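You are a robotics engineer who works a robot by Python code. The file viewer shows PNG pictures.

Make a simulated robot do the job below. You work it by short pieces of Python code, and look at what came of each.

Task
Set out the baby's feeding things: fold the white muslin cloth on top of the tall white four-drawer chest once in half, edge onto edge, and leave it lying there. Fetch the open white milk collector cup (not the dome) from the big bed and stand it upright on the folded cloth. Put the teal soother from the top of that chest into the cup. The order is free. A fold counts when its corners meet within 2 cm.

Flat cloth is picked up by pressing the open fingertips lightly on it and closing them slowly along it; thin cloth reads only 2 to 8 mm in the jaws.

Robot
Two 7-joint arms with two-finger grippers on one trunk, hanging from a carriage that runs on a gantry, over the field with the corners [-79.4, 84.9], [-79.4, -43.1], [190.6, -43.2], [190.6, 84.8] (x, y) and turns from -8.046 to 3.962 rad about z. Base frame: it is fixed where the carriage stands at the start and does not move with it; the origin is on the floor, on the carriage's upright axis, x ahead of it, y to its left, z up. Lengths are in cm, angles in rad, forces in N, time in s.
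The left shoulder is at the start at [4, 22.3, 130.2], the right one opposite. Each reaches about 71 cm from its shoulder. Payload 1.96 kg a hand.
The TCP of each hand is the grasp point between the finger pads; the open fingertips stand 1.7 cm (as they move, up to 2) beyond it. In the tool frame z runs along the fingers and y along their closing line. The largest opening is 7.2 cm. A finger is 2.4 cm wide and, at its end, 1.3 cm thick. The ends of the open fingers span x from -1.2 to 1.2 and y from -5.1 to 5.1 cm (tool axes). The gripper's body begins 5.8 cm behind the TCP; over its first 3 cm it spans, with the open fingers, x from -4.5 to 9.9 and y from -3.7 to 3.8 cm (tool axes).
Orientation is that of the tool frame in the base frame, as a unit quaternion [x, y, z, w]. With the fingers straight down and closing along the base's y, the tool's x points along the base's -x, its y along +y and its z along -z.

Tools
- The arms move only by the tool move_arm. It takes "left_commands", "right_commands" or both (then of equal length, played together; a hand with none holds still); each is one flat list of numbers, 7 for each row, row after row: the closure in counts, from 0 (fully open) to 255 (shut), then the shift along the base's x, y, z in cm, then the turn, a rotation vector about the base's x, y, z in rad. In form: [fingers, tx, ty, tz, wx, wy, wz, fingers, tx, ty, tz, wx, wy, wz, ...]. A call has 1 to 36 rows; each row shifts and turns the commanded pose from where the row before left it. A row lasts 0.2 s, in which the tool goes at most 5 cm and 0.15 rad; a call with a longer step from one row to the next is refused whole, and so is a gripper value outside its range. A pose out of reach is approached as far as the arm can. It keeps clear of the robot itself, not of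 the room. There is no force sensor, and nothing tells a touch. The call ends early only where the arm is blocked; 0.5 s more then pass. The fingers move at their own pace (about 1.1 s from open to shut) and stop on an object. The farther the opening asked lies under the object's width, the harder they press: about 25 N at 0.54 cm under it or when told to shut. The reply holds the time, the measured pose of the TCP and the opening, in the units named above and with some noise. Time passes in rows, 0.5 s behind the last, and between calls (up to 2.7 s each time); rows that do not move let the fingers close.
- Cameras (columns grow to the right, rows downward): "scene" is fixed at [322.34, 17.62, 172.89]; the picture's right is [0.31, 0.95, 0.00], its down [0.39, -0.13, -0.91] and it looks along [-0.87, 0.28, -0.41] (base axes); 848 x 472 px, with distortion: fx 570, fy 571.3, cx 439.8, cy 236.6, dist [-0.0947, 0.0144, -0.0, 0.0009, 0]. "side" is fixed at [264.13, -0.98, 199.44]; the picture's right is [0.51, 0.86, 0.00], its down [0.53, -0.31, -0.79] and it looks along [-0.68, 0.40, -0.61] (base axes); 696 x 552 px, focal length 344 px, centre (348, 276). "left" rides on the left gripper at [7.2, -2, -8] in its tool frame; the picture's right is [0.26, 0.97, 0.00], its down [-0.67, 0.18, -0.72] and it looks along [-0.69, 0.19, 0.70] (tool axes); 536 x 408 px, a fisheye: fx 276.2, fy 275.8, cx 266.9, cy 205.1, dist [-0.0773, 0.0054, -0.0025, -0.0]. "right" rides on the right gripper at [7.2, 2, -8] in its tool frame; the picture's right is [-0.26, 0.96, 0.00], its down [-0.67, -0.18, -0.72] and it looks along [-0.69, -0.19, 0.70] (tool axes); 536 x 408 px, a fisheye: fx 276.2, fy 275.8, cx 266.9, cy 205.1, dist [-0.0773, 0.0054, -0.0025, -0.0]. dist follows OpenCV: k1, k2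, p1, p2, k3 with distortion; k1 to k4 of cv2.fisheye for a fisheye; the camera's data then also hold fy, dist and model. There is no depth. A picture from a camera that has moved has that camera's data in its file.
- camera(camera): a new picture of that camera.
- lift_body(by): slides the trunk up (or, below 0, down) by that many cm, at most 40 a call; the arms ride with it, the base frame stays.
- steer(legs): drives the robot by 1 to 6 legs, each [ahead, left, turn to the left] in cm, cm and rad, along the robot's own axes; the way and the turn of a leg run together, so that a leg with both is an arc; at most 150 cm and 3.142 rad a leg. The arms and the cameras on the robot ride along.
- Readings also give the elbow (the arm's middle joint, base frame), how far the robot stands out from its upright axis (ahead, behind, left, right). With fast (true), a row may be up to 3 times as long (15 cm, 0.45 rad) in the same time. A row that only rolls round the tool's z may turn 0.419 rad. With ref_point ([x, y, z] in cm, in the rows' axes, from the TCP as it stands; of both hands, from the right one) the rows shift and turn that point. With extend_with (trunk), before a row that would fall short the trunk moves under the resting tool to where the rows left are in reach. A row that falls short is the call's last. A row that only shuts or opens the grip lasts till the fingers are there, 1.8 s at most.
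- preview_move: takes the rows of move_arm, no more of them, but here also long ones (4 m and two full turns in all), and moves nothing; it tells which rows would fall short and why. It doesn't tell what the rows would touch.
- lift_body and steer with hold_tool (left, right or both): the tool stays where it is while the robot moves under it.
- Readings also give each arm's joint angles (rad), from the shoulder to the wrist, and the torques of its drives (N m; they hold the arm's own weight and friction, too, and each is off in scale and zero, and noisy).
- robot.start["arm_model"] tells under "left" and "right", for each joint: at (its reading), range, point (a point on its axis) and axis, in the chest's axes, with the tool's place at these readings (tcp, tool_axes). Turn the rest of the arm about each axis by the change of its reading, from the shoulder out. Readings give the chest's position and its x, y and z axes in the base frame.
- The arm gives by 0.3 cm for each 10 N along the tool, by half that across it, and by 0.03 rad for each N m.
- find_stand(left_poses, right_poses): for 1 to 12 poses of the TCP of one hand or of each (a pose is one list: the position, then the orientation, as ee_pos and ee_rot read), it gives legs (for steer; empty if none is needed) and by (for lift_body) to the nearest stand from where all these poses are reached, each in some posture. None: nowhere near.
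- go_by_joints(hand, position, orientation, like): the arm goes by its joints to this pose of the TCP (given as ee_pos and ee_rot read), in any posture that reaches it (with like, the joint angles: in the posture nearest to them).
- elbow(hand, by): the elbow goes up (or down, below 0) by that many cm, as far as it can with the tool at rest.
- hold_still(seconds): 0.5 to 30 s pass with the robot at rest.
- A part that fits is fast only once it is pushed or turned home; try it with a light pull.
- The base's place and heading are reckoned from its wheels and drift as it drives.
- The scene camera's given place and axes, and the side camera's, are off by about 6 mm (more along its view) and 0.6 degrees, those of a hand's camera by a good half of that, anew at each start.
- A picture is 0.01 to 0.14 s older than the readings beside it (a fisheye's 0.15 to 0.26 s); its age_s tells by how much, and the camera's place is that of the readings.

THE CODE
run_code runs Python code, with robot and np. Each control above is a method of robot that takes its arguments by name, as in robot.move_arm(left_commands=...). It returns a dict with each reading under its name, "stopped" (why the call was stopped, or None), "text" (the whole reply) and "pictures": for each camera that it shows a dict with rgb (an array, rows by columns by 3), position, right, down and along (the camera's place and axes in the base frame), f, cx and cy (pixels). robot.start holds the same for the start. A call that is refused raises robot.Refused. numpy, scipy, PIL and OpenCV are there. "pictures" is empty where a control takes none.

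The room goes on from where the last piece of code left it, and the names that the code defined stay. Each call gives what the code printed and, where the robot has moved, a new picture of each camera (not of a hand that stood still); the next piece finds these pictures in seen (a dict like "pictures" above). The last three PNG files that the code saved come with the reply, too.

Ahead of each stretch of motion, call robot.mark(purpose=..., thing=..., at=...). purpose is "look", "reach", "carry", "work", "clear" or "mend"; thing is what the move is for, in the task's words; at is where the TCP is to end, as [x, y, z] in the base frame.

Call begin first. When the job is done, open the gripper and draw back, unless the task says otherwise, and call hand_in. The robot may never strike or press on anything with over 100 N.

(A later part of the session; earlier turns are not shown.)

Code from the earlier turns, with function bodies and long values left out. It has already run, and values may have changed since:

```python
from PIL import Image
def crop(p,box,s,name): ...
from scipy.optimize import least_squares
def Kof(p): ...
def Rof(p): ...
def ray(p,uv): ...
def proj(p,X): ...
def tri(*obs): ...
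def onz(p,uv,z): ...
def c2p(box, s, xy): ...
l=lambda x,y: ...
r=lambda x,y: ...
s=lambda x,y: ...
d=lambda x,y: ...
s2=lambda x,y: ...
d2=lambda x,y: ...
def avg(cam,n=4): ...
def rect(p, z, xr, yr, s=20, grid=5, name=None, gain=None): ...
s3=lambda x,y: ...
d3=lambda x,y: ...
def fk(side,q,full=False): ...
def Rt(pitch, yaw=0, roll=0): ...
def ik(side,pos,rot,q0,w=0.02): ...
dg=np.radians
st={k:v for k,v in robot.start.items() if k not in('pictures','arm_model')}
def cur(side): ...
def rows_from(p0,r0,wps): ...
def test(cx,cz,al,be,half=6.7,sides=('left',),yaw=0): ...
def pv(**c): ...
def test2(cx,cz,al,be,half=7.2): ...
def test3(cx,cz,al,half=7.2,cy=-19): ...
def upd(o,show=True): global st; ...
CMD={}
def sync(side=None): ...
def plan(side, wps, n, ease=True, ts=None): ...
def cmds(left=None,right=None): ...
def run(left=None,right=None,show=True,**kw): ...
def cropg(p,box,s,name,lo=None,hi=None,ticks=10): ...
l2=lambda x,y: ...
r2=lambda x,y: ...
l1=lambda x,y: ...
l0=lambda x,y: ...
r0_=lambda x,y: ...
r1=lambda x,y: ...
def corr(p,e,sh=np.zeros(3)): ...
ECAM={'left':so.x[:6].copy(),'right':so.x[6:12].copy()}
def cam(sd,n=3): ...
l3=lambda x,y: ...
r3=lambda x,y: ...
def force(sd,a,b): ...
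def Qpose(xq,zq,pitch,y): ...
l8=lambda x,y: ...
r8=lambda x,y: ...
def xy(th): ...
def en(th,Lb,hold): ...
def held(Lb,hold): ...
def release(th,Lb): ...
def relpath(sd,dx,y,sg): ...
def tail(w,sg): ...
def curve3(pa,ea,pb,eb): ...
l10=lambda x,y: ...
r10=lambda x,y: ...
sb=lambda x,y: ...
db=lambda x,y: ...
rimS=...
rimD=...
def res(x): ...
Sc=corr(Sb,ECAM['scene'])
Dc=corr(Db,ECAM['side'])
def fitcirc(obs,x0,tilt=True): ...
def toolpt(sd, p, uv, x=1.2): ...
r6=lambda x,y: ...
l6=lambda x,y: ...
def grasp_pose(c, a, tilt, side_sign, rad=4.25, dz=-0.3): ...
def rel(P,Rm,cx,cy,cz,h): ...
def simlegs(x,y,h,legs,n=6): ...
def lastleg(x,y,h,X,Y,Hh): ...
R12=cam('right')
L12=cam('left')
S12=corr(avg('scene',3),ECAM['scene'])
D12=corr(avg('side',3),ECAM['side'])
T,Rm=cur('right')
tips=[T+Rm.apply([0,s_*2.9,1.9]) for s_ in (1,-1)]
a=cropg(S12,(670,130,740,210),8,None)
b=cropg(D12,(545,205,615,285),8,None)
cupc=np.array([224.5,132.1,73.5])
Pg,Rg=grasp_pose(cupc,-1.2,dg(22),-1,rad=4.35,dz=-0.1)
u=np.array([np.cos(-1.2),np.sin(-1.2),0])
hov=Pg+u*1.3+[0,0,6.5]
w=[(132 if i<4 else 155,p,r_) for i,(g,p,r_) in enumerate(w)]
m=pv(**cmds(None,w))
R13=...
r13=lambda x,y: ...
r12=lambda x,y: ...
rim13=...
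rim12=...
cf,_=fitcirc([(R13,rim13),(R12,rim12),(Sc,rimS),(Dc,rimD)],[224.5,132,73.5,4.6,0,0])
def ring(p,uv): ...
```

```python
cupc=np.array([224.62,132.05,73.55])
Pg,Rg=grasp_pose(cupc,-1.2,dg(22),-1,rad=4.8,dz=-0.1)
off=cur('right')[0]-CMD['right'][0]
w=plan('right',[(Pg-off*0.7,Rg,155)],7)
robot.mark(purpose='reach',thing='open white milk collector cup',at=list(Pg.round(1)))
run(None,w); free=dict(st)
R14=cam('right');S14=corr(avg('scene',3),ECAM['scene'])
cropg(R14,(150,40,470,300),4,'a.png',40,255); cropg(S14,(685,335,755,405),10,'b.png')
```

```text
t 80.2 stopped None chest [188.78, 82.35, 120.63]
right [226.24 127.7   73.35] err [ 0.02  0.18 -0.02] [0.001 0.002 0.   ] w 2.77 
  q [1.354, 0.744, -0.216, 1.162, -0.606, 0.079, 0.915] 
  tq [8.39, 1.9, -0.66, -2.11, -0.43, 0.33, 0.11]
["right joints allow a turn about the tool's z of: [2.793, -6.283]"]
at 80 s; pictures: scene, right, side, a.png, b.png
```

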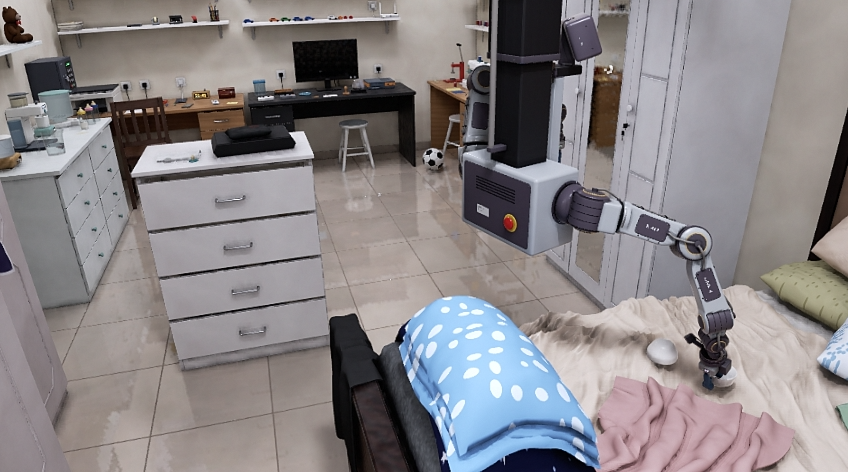

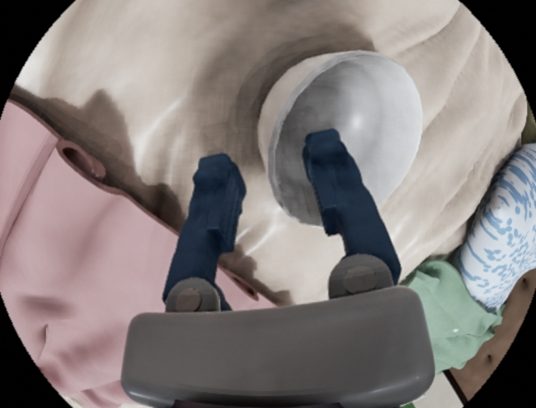

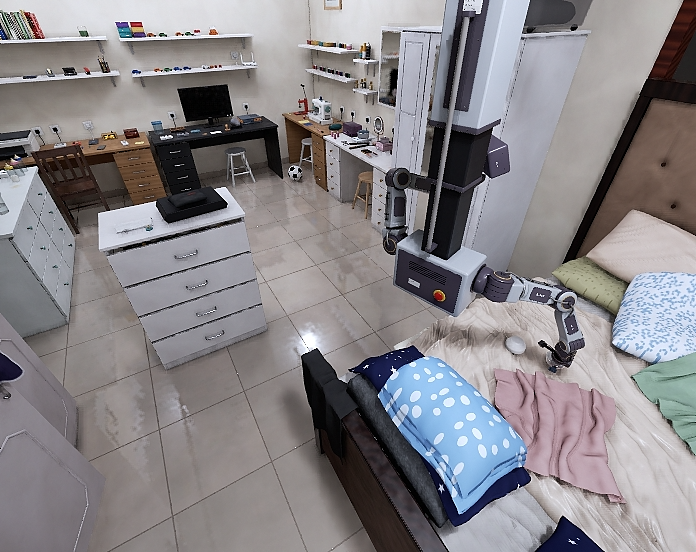

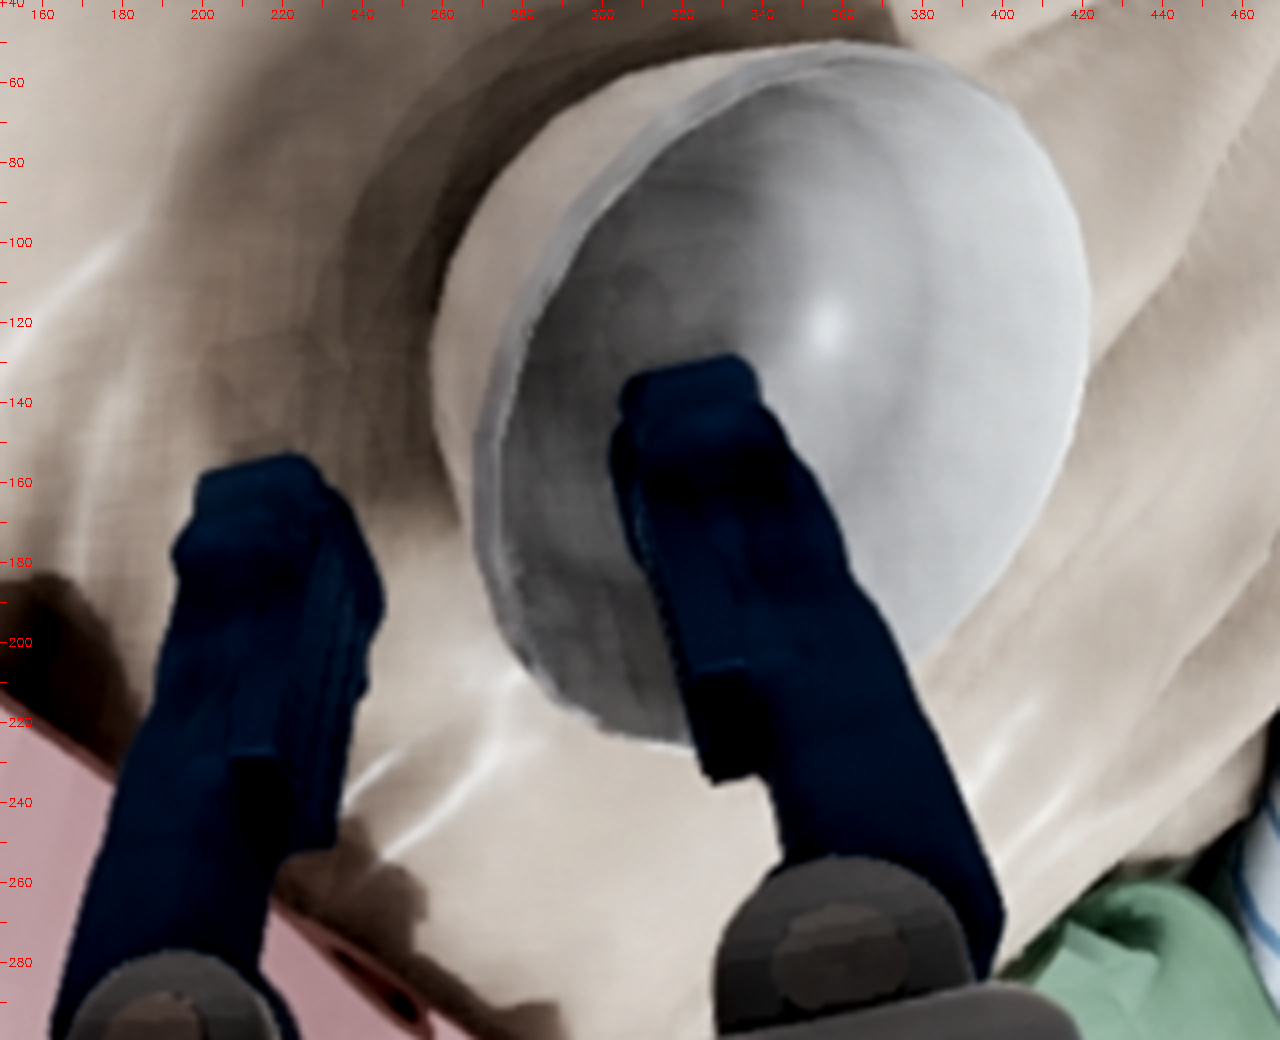

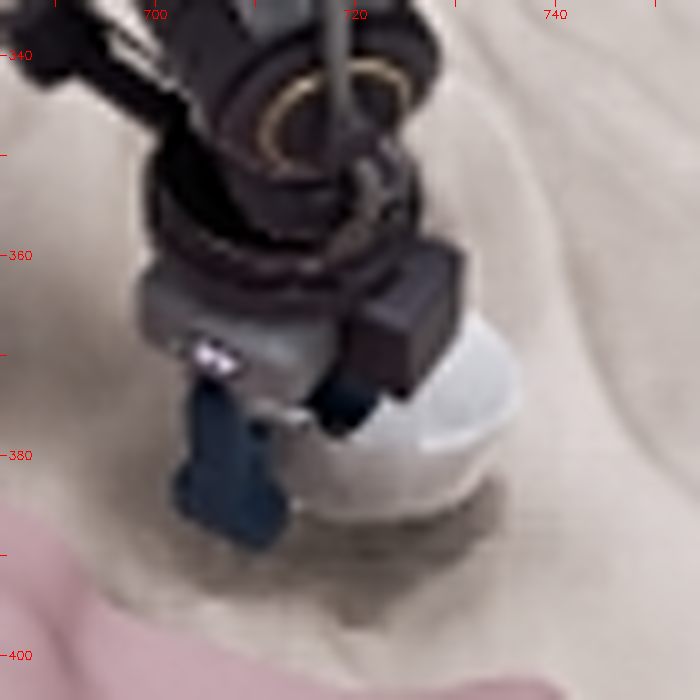

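```python
r14=lambda x,y:c2p((150,40),4,(x,y))
rim14=np.array([r14(*p) for p in [(840,40),(920,52),(1000,100),(1065,190),(1091,300),(1078,420),(1030,540),(940,645),(680,745),(600,728),(530,670),(485,590),(472,480),(490,370),(560,230),(650,125),(750,65)]])
print(fitcirc([(R13,rim13),(R14,rim14),(R12,rim12)],[224.5,132,73.5,4.6,0,0]))
p,r_,_=CMD['right']
w=[(205,p+[0,0,0.03],r_),(255,p,r_),(255,p,r_),(255,p,r_)]
run(None,w); print(force('right',free,st))
R15=cam('right'); cropg(R15,(150,40,470,300),4,'a.png',40,255)
```

```text
(array([ 2.2465e+02,  1.3216e+02,  7.3320e+01,  4.5300e+00, -5.0000e-02,
       -2.0000e-02]), np.float64(0.25))
t 81.7 stopped stopped in row 2 (right hand): the arm was blocked; the commanded pose is now the measured one chest [188.78, 82.35, 120.63]
right [226.23 127.7   73.37] err [ 0.01  0.18 -0.  ] [0.001 0.002 0.   ] w 1.08 
  q [1.356, 0.742, -0.216, 1.162, -0.606, 0.079, 0.915] 
  tq [8.63, 2.28, -1.2, -1.75, -0.6, 0.24, 0.04]
["right joints allow a turn about the tool's z of: [2.793, -6.283]", 'stopped in row 2 (right hand): the arm was blocked; the commanded pose is now the measured one']
(array([ 2.2, -0.8, -4.9]), array([ 0.24,  0.38, -0.54,  0.36, -0.17, -0.09, -0.07]))
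at 82 s; pictures: scene, right, side, a.png
```

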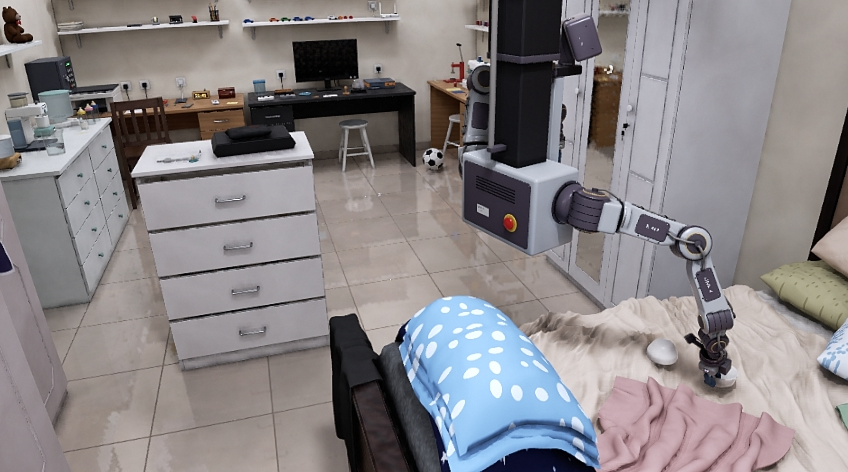

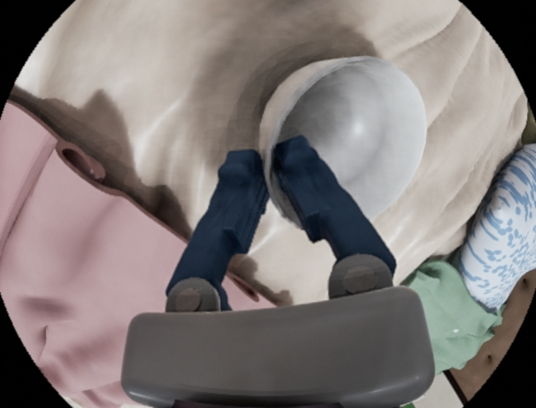

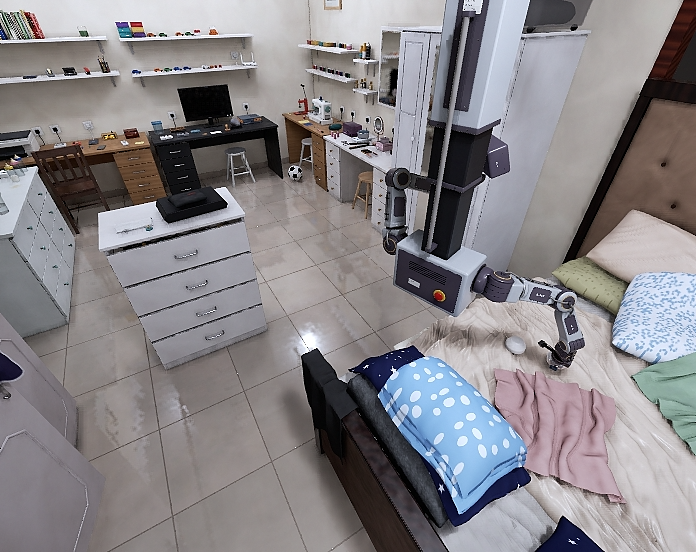

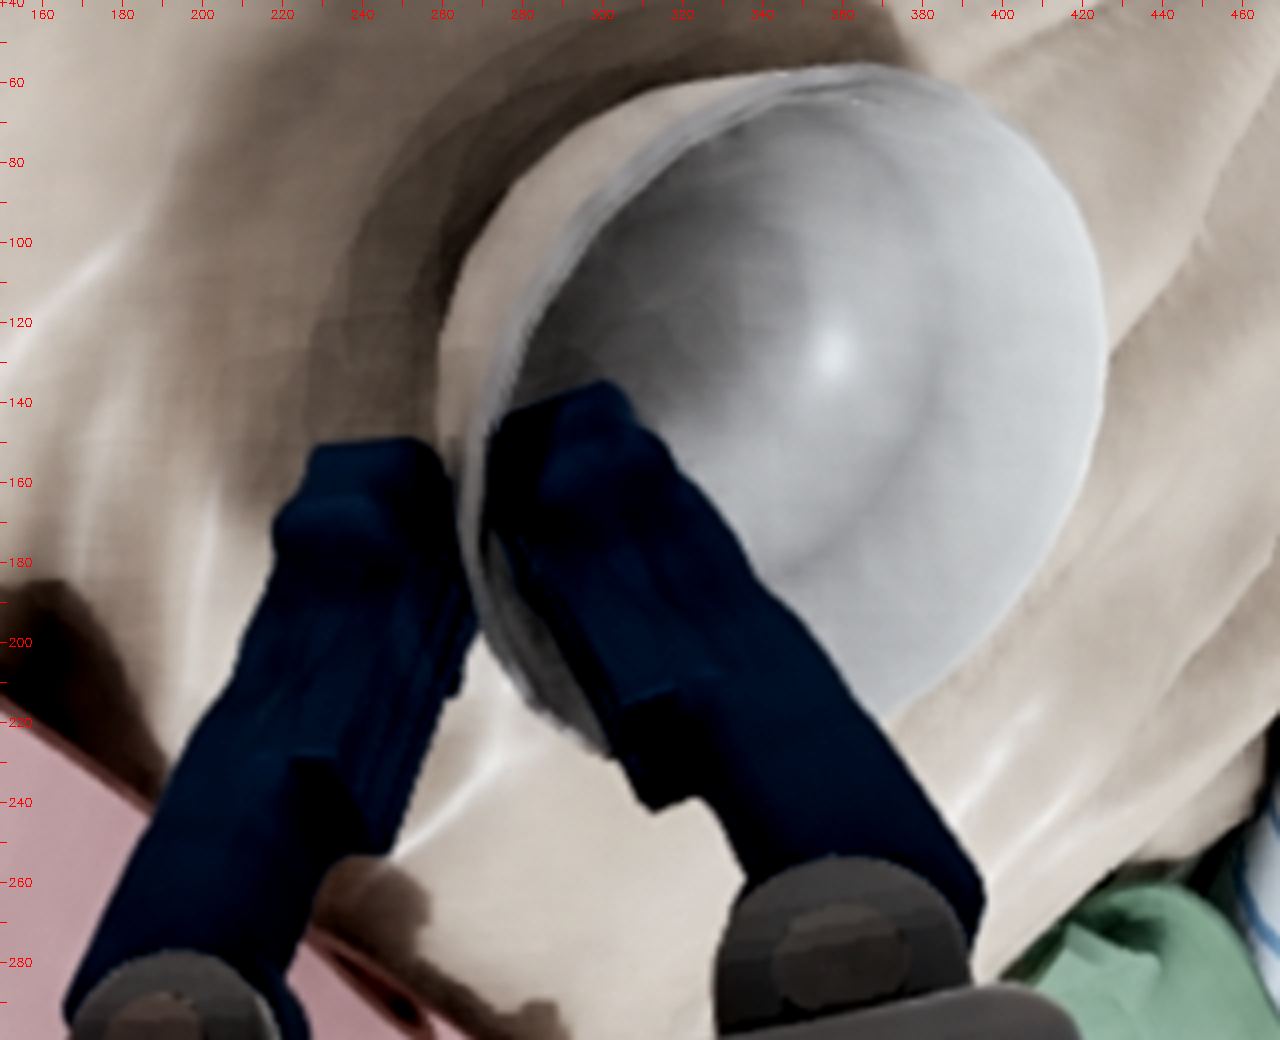

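```python
sync('right'); p,r_,_=CMD['right']; CMD['right'][2]=255
w=plan('right',[(p+[0,0,7],r_,255)],6)
robot.mark(purpose='carry',thing='open white milk collector cup',at=list((p+[0,0,7]).round(1)))
run(None,w)
R16=cam('right'); cropg(R16,(150,40,470,300),4,'a.png',40,255); S16=corr(avg('scene',4),ECAM['scene']); D16=corr(avg('side',4),ECAM['side'])
Image.fromarray(np.hstack([cropg(S16,(685,315,760,395),10,None),cropg(D16,(530,315,590,380),12.31,None)[:800]])).save('b.png')
```

```text
t 83.3 stopped None chest [188.78, 82.35, 120.63]
right [226.33 127.61  80.38] err [ 0.1  -0.09  0.01] [-0.002  0.    -0.002] w 0.01 
  q [1.73, 0.731, -0.459, 1.477, -0.623, 0.073, 0.82] 
  tq [9.39, -2.01, -1.42, -1.63, -0.62, 0.13, 0.05]
["right joints allow a turn about the tool's z of: [2.793, -6.283]"]
at 83 s; pictures: scene, right, side, a.png, b.png
```

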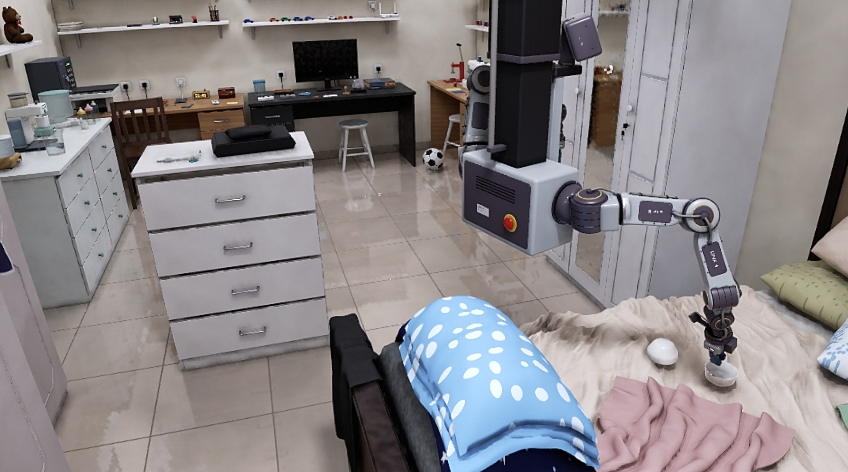

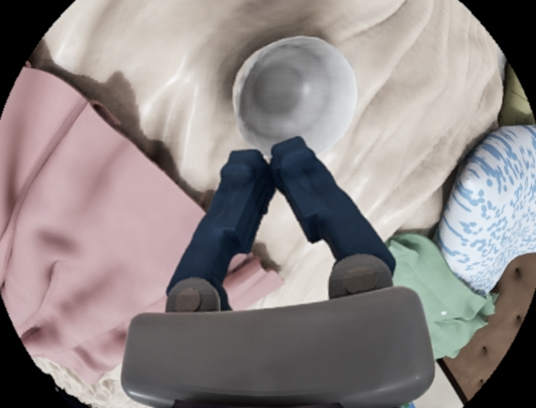

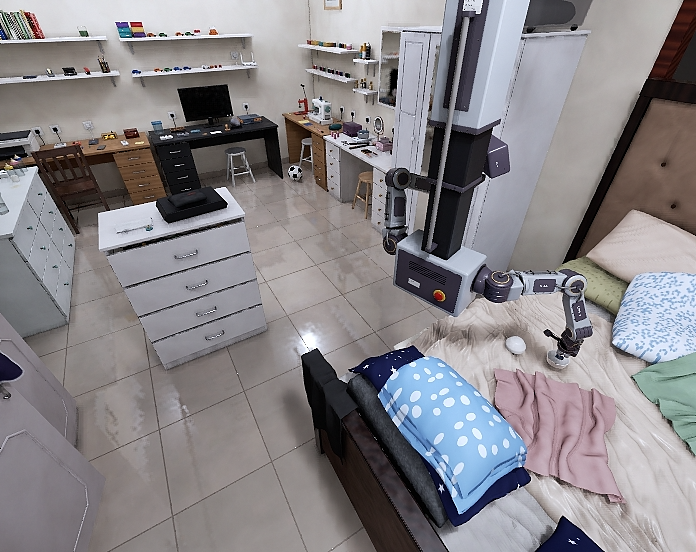

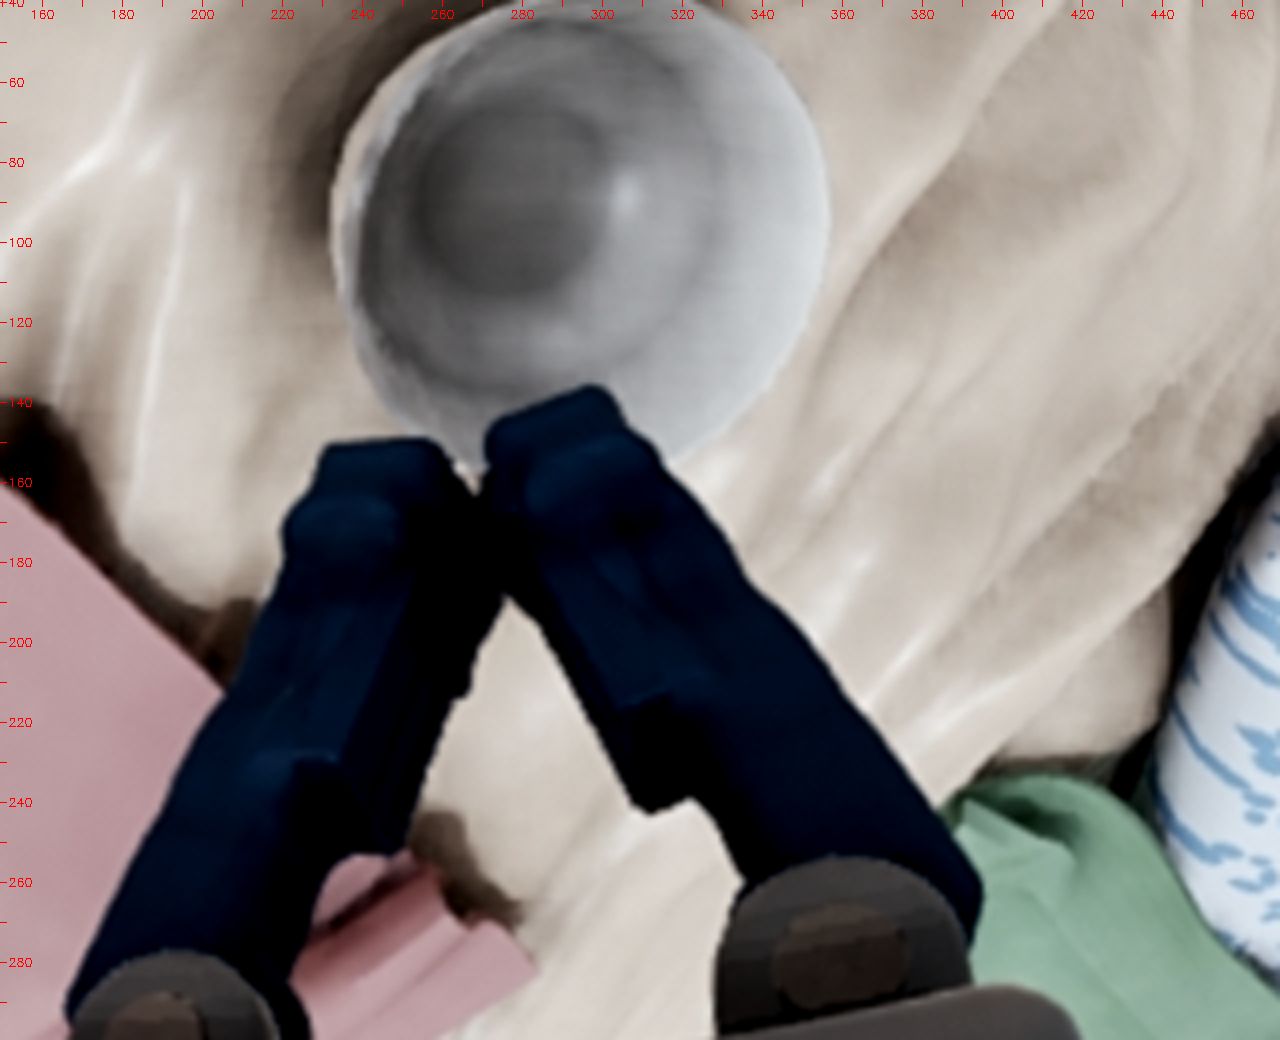

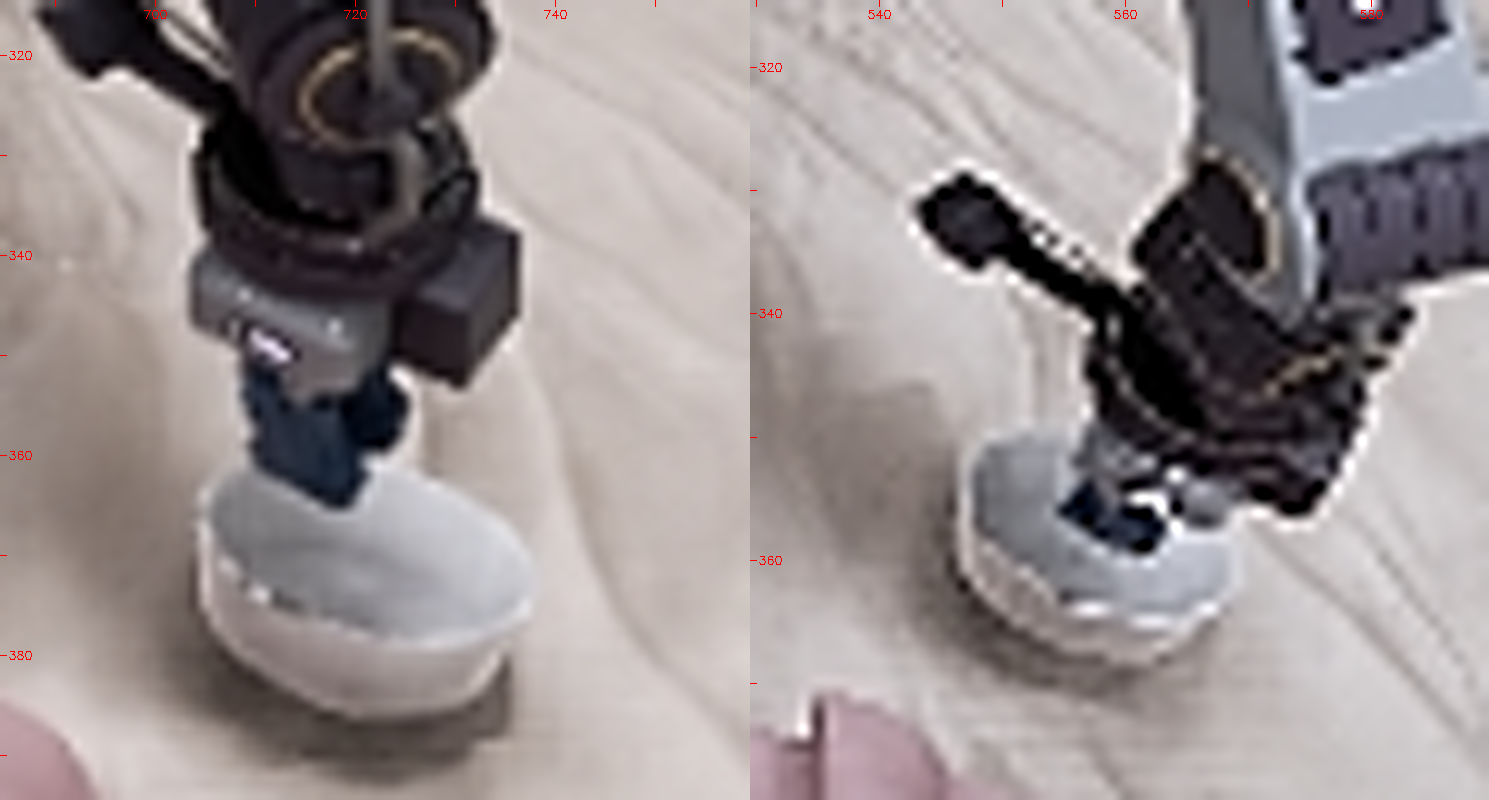

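```python
Image.fromarray(np.hstack([cropg(R15,(215,120,335,255),6,None,0,90),cropg(R16,(215,120,335,255),6,None,0,90)])).save('a.png')
Image.fromarray(np.hstack([cropg(R14,(185,115,345,260),6,None,0,80)])).save('b.png')
rim15=np.array([r14(*p) for p in [(860,63),(940,78),(1020,130),(1085,220),(1108,330),(1095,450),(1045,570),(960,665),(890,718),(590,745),(530,712),(485,630),(457,500),(490,380),(570,225),(660,140),(760,82)]])
def fitcirc_r(p,uv,x0,rad=4.53):
    def f(v):
        n=np.array([v[3],v[4],1]);n/=np.linalg.norm(n)
        dd=ray(p,uv); t=((v[:3]-p['position'])@n)/(dd@n); X=p['position']+dd*t[:,None]
        return np.r_[np.linalg.norm(X-v[:3],axis=1)-rad,0.3*v[3:5]]
    so=least_squares(f,x0); return so.x.round(3),np.abs(so.fun).max().round(2)
print(fitcirc_r(R14,rim14,[224.6,132,73.4,0,0])); print(fitcirc_r(R15,rim15,[224.6,132,73.4,0,0]))
print('meet',toolpt('right',R16,r14(478,492)),toolpt('right',R16,r14(505,595),-1.2))
print('tip corners',toolpt('right',R16,r14(435,440)),toolpt('right',R16,r14(488,428)),toolpt('right',R16,r14(325,445)),toolpt('right',R16,r14(598,386)))
T,Rm=cur('right'); T14=np.array([226.24,127.7,73.35])
for uv in [(488,480),(487,540),(500,600)]:
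    X=onz(R14,r14(*uv),73.4); print('rim in tool',Rm.inv().apply(X-T14).round(2))
```

```text
(array([ 2.24651e+02,  1.32287e+02,  7.32300e+01, -4.60000e-02,
       -2.00000e-02]), np.float64(0.07))
(array([ 2.24848e+02,  1.32157e+02,  7.35570e+01, -4.30000e-02,
       -7.00000e-02]), np.float64(0.09))
meet [1.2  0.6  0.14] [-1.2   0.3   1.33]
tip corners [1.2  0.16 1.18] [1.2  0.71 1.19] [ 1.2  -1.08  1.59] [1.2  1.88 1.54]
rim in tool [1.35 0.6  0.19]
rim in tool [0.7  0.42 0.12]
rim in tool [-0.07  0.36  0.09]
at 83 s; pictures: a.png, b.png
```

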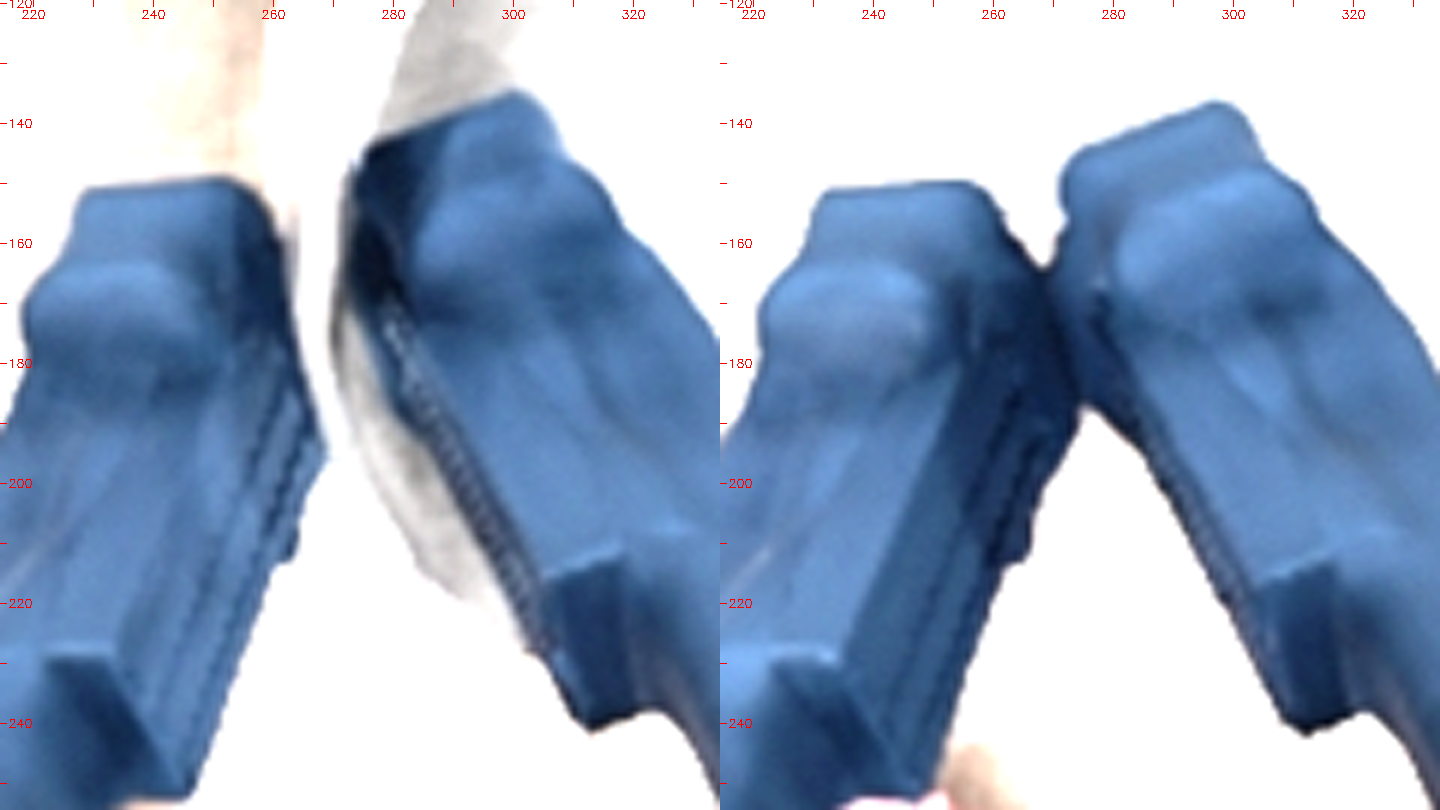

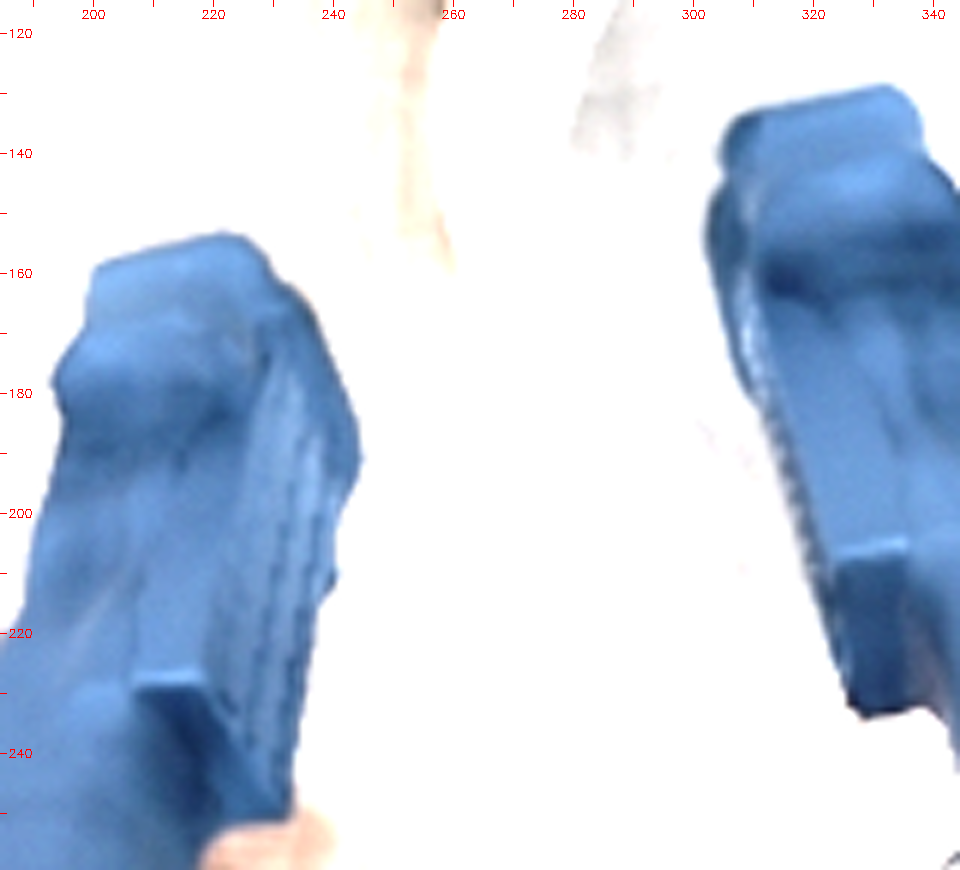

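```python
cropg(R16,(215,20,375,180),7,'a.png',60,255)
r16=lambda x,y:c2p((150,40),4,(x,y))
rim16=np.array([r16(*p) for p in [(700,8),(760,55),(808,125),(830,210),(818,310),(775,390),(700,450),(420,445),(375,385),(348,310)]]+[(300,36.3),(285,38)])
c16=fitcirc_r(R16,rim16,[224.6,132,73.4,0,0]); print(c16)
s16=lambda x,y:c2p((685,315),10,(x,y))
rimS16=np.array([s16(*p) for p in [(197,530),(215,485),(400,470),(480,515),(535,590),(505,630),(420,648),(330,635),(250,595)]])
print(fitcirc([(R16,rim16),(S16,rimS16)],[224.6,132,73.4,4.5,0,0]))
print(fitcirc([(R13,rim13),(Sc,rimS)],[224.6,132,73.4,4.5,0,0]),fitcirc_r(R13,rim13,[224.6,132,73.4,0,0]))
```

```text
(array([ 2.24674e+02,  1.32849e+02,  7.32490e+01, -9.70000e-02,
       -5.00000e-02]), np.float64(0.09))
(array([ 2.2465e+02,  1.3273e+02,  7.3320e+01,  4.5400e+00, -5.0000e-02,
       -4.0000e-02]), np.float64(0.42))
(array([ 2.2466e+02,  1.3197e+02,  7.3610e+01,  4.4600e+00, -1.0000e-02,
       -3.0000e-02]), np.float64(0.19)) (array([ 2.24746e+02,  1.32278e+02,  7.32270e+01, -7.20000e-02,
       -1.60000e-02]), np.float64(0.05))
at 83 s; pictures: a.png
```

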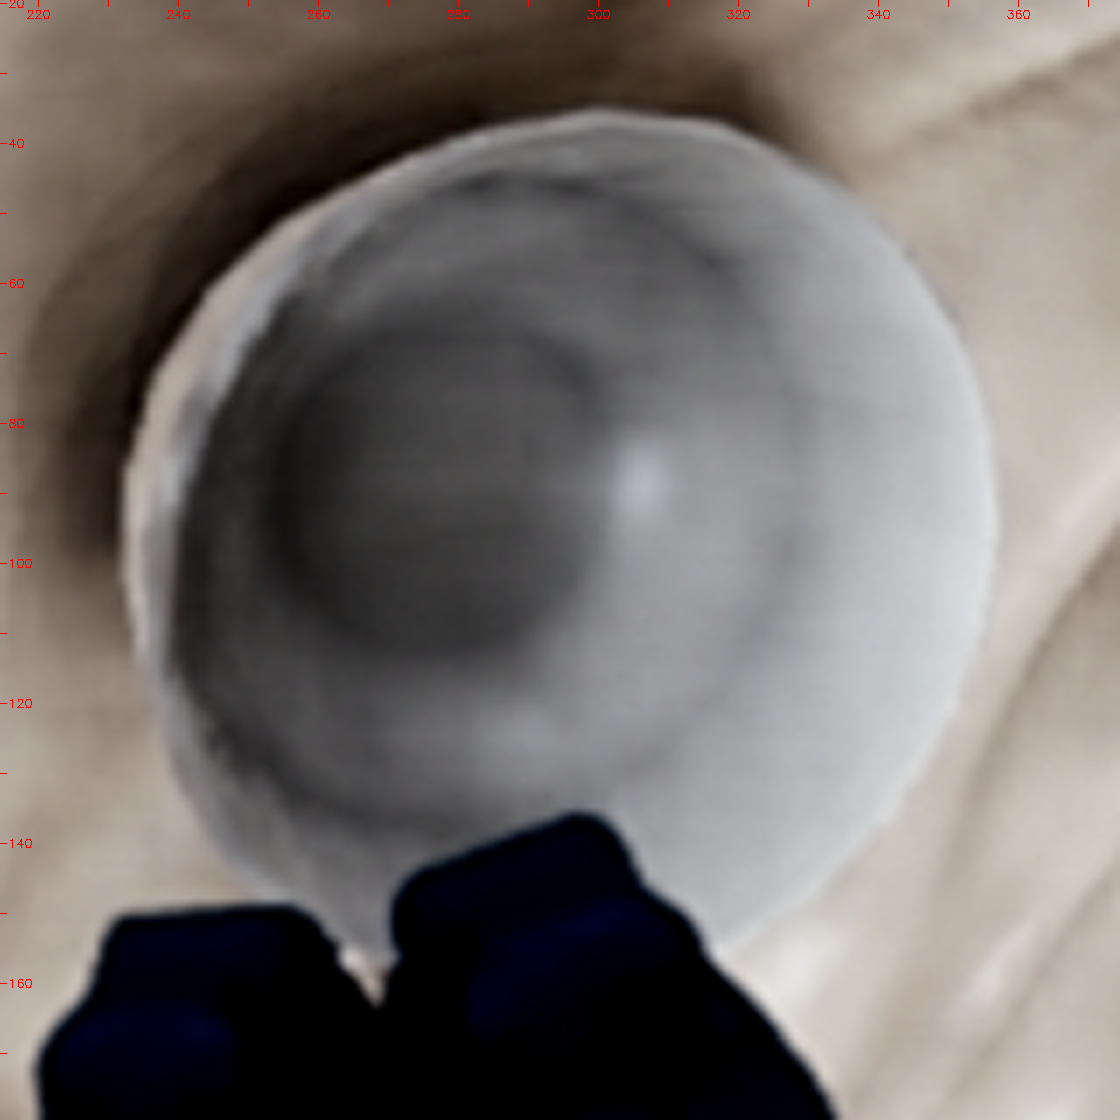

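```python
G=np.array([226.25,128.5,72.45]); r_=CMD['right'][1]
w=plan('right',[(G+u*0.8+[0,0,4],r_,180),(G,r_,180)],9)
w=[(180,p,q) for g,p,q in w]
robot.mark(purpose='mend',thing='open white milk collector cup',at=list(G))
run(None,w); print(force('right',free,st))
R17=cam('right'); cropg(R17,(150,40,470,300),4,'a.png',20,255); S17=corr(avg('scene',3),ECAM['scene']); cropg(S17,(685,335,755,405),10,'b.png')
```

```text
t 85.5 stopped None chest [188.78, 82.35, 120.63]
right [226.37 128.32  72.49] err [ 0.12 -0.18  0.04] [-0.002  0.002  0.   ] w 2.1 
  q [1.295, 0.749, -0.154, 1.077, -0.585, 0.042, 0.93] 
  tq [8.38, 2.4, -0.41, -2.31, -0.49, 0.34, 0.08]
["right joints allow a turn about the tool's z of: [2.793, -6.283]"]
(array([ 0.1, -0.1, -0.9]), array([-0.01,  0.5 ,  0.25, -0.2 , -0.06,  0.01, -0.03]))
at 86 s; pictures: scene, right, side, a.png, b.png
```

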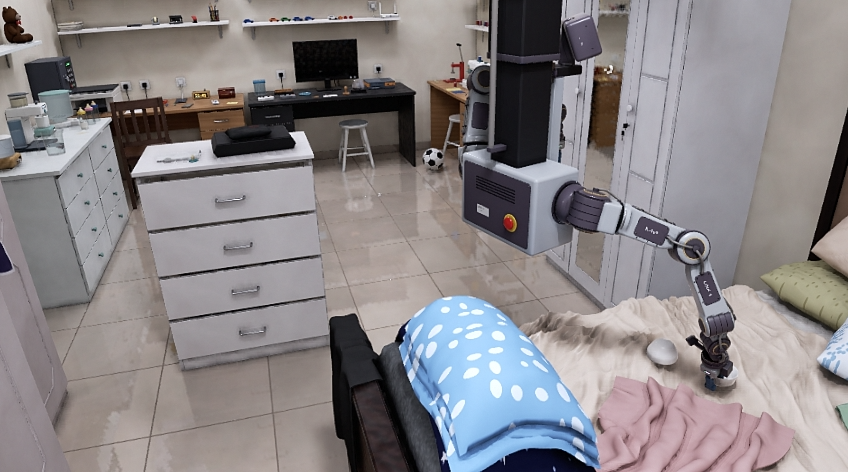

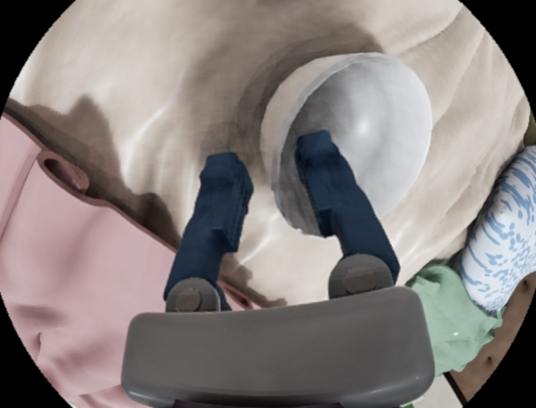

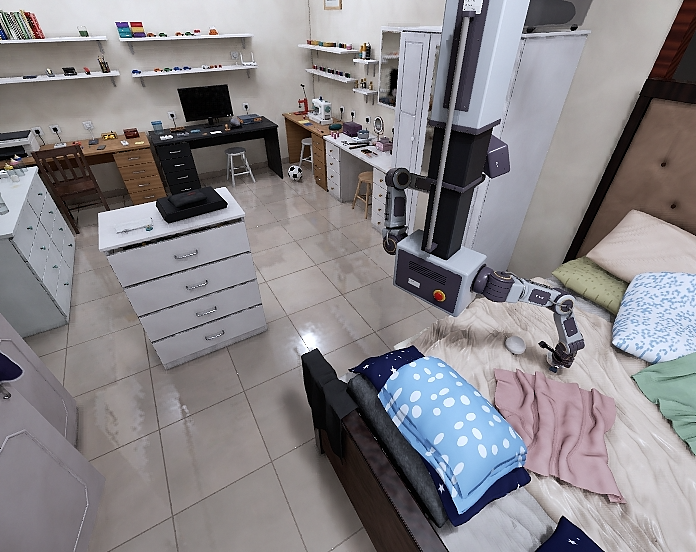

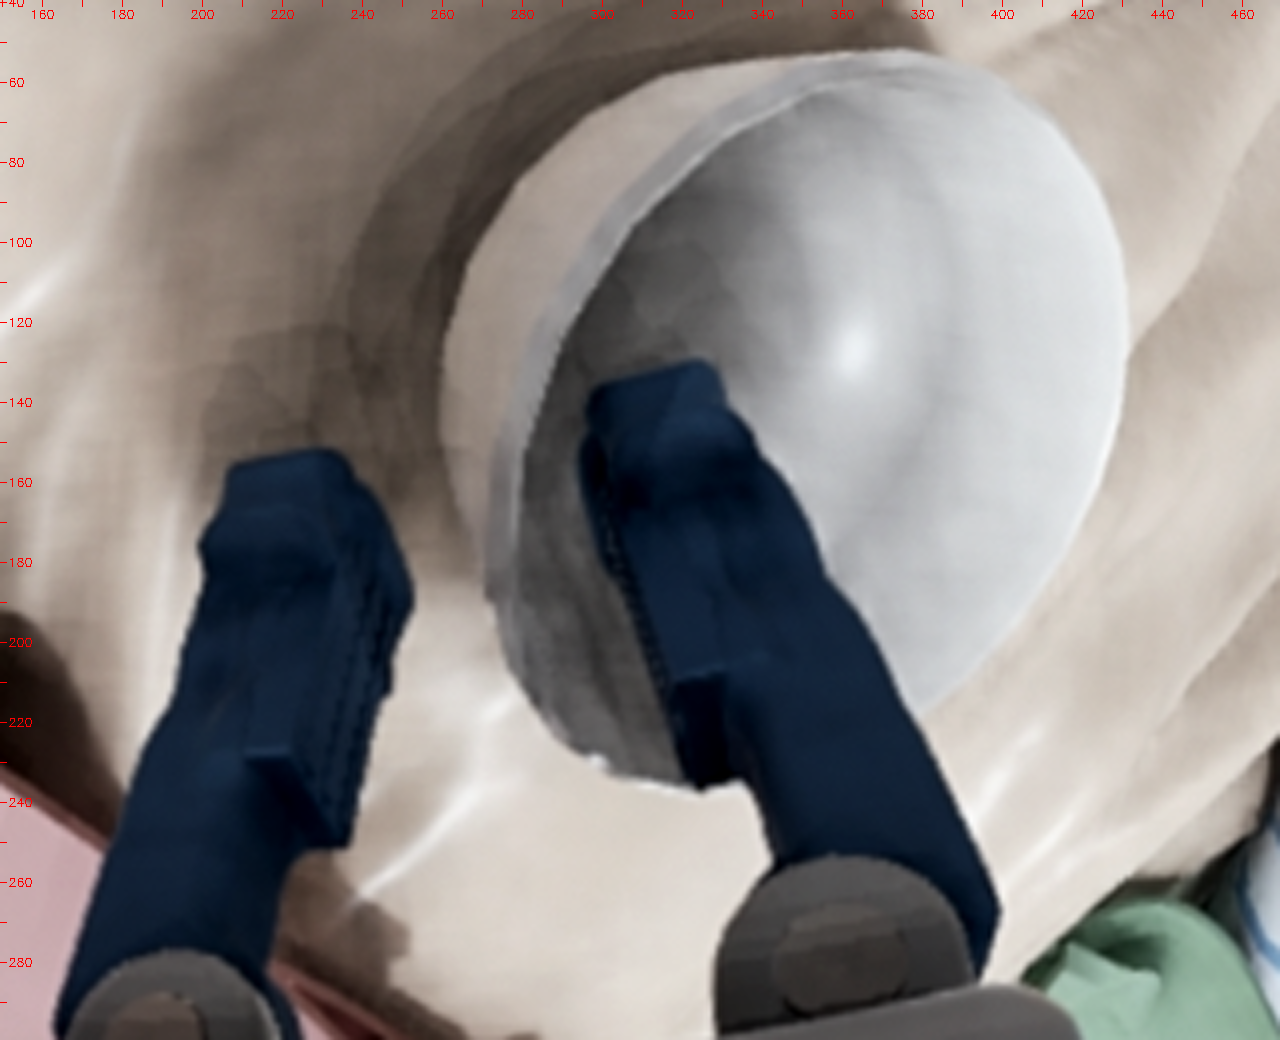

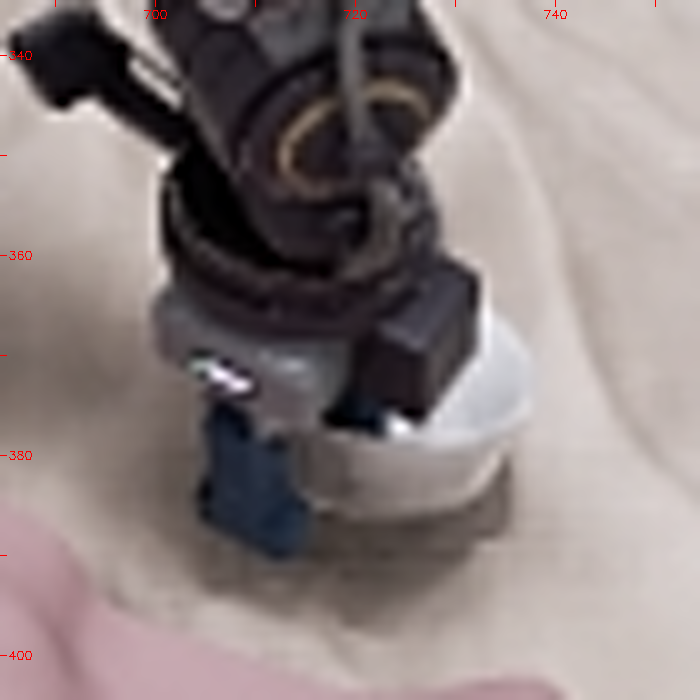

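```python
o=upd(robot.move_arm(right_commands=[255,0,0,0,0,0,0]*3),False); CMD['right'][2]=255
print(o['stopped'],o['time'],o['right_gripper_width'],o['right_ee_pos'],force('right',free,st))
R18=cam('right'); cropg(R18,(150,40,470,300),4,'a.png',20,255)
```

```text
None 86.9 0.31 [226.36, 128.31, 72.46] (array([ 0.8, -0.2, -3.9]), array([ 0.72,  0.82,  0.16, -0.54, -0.13,  0.  , -0.01]))
at 87 s; pictures: scene, right, side, a.png
```

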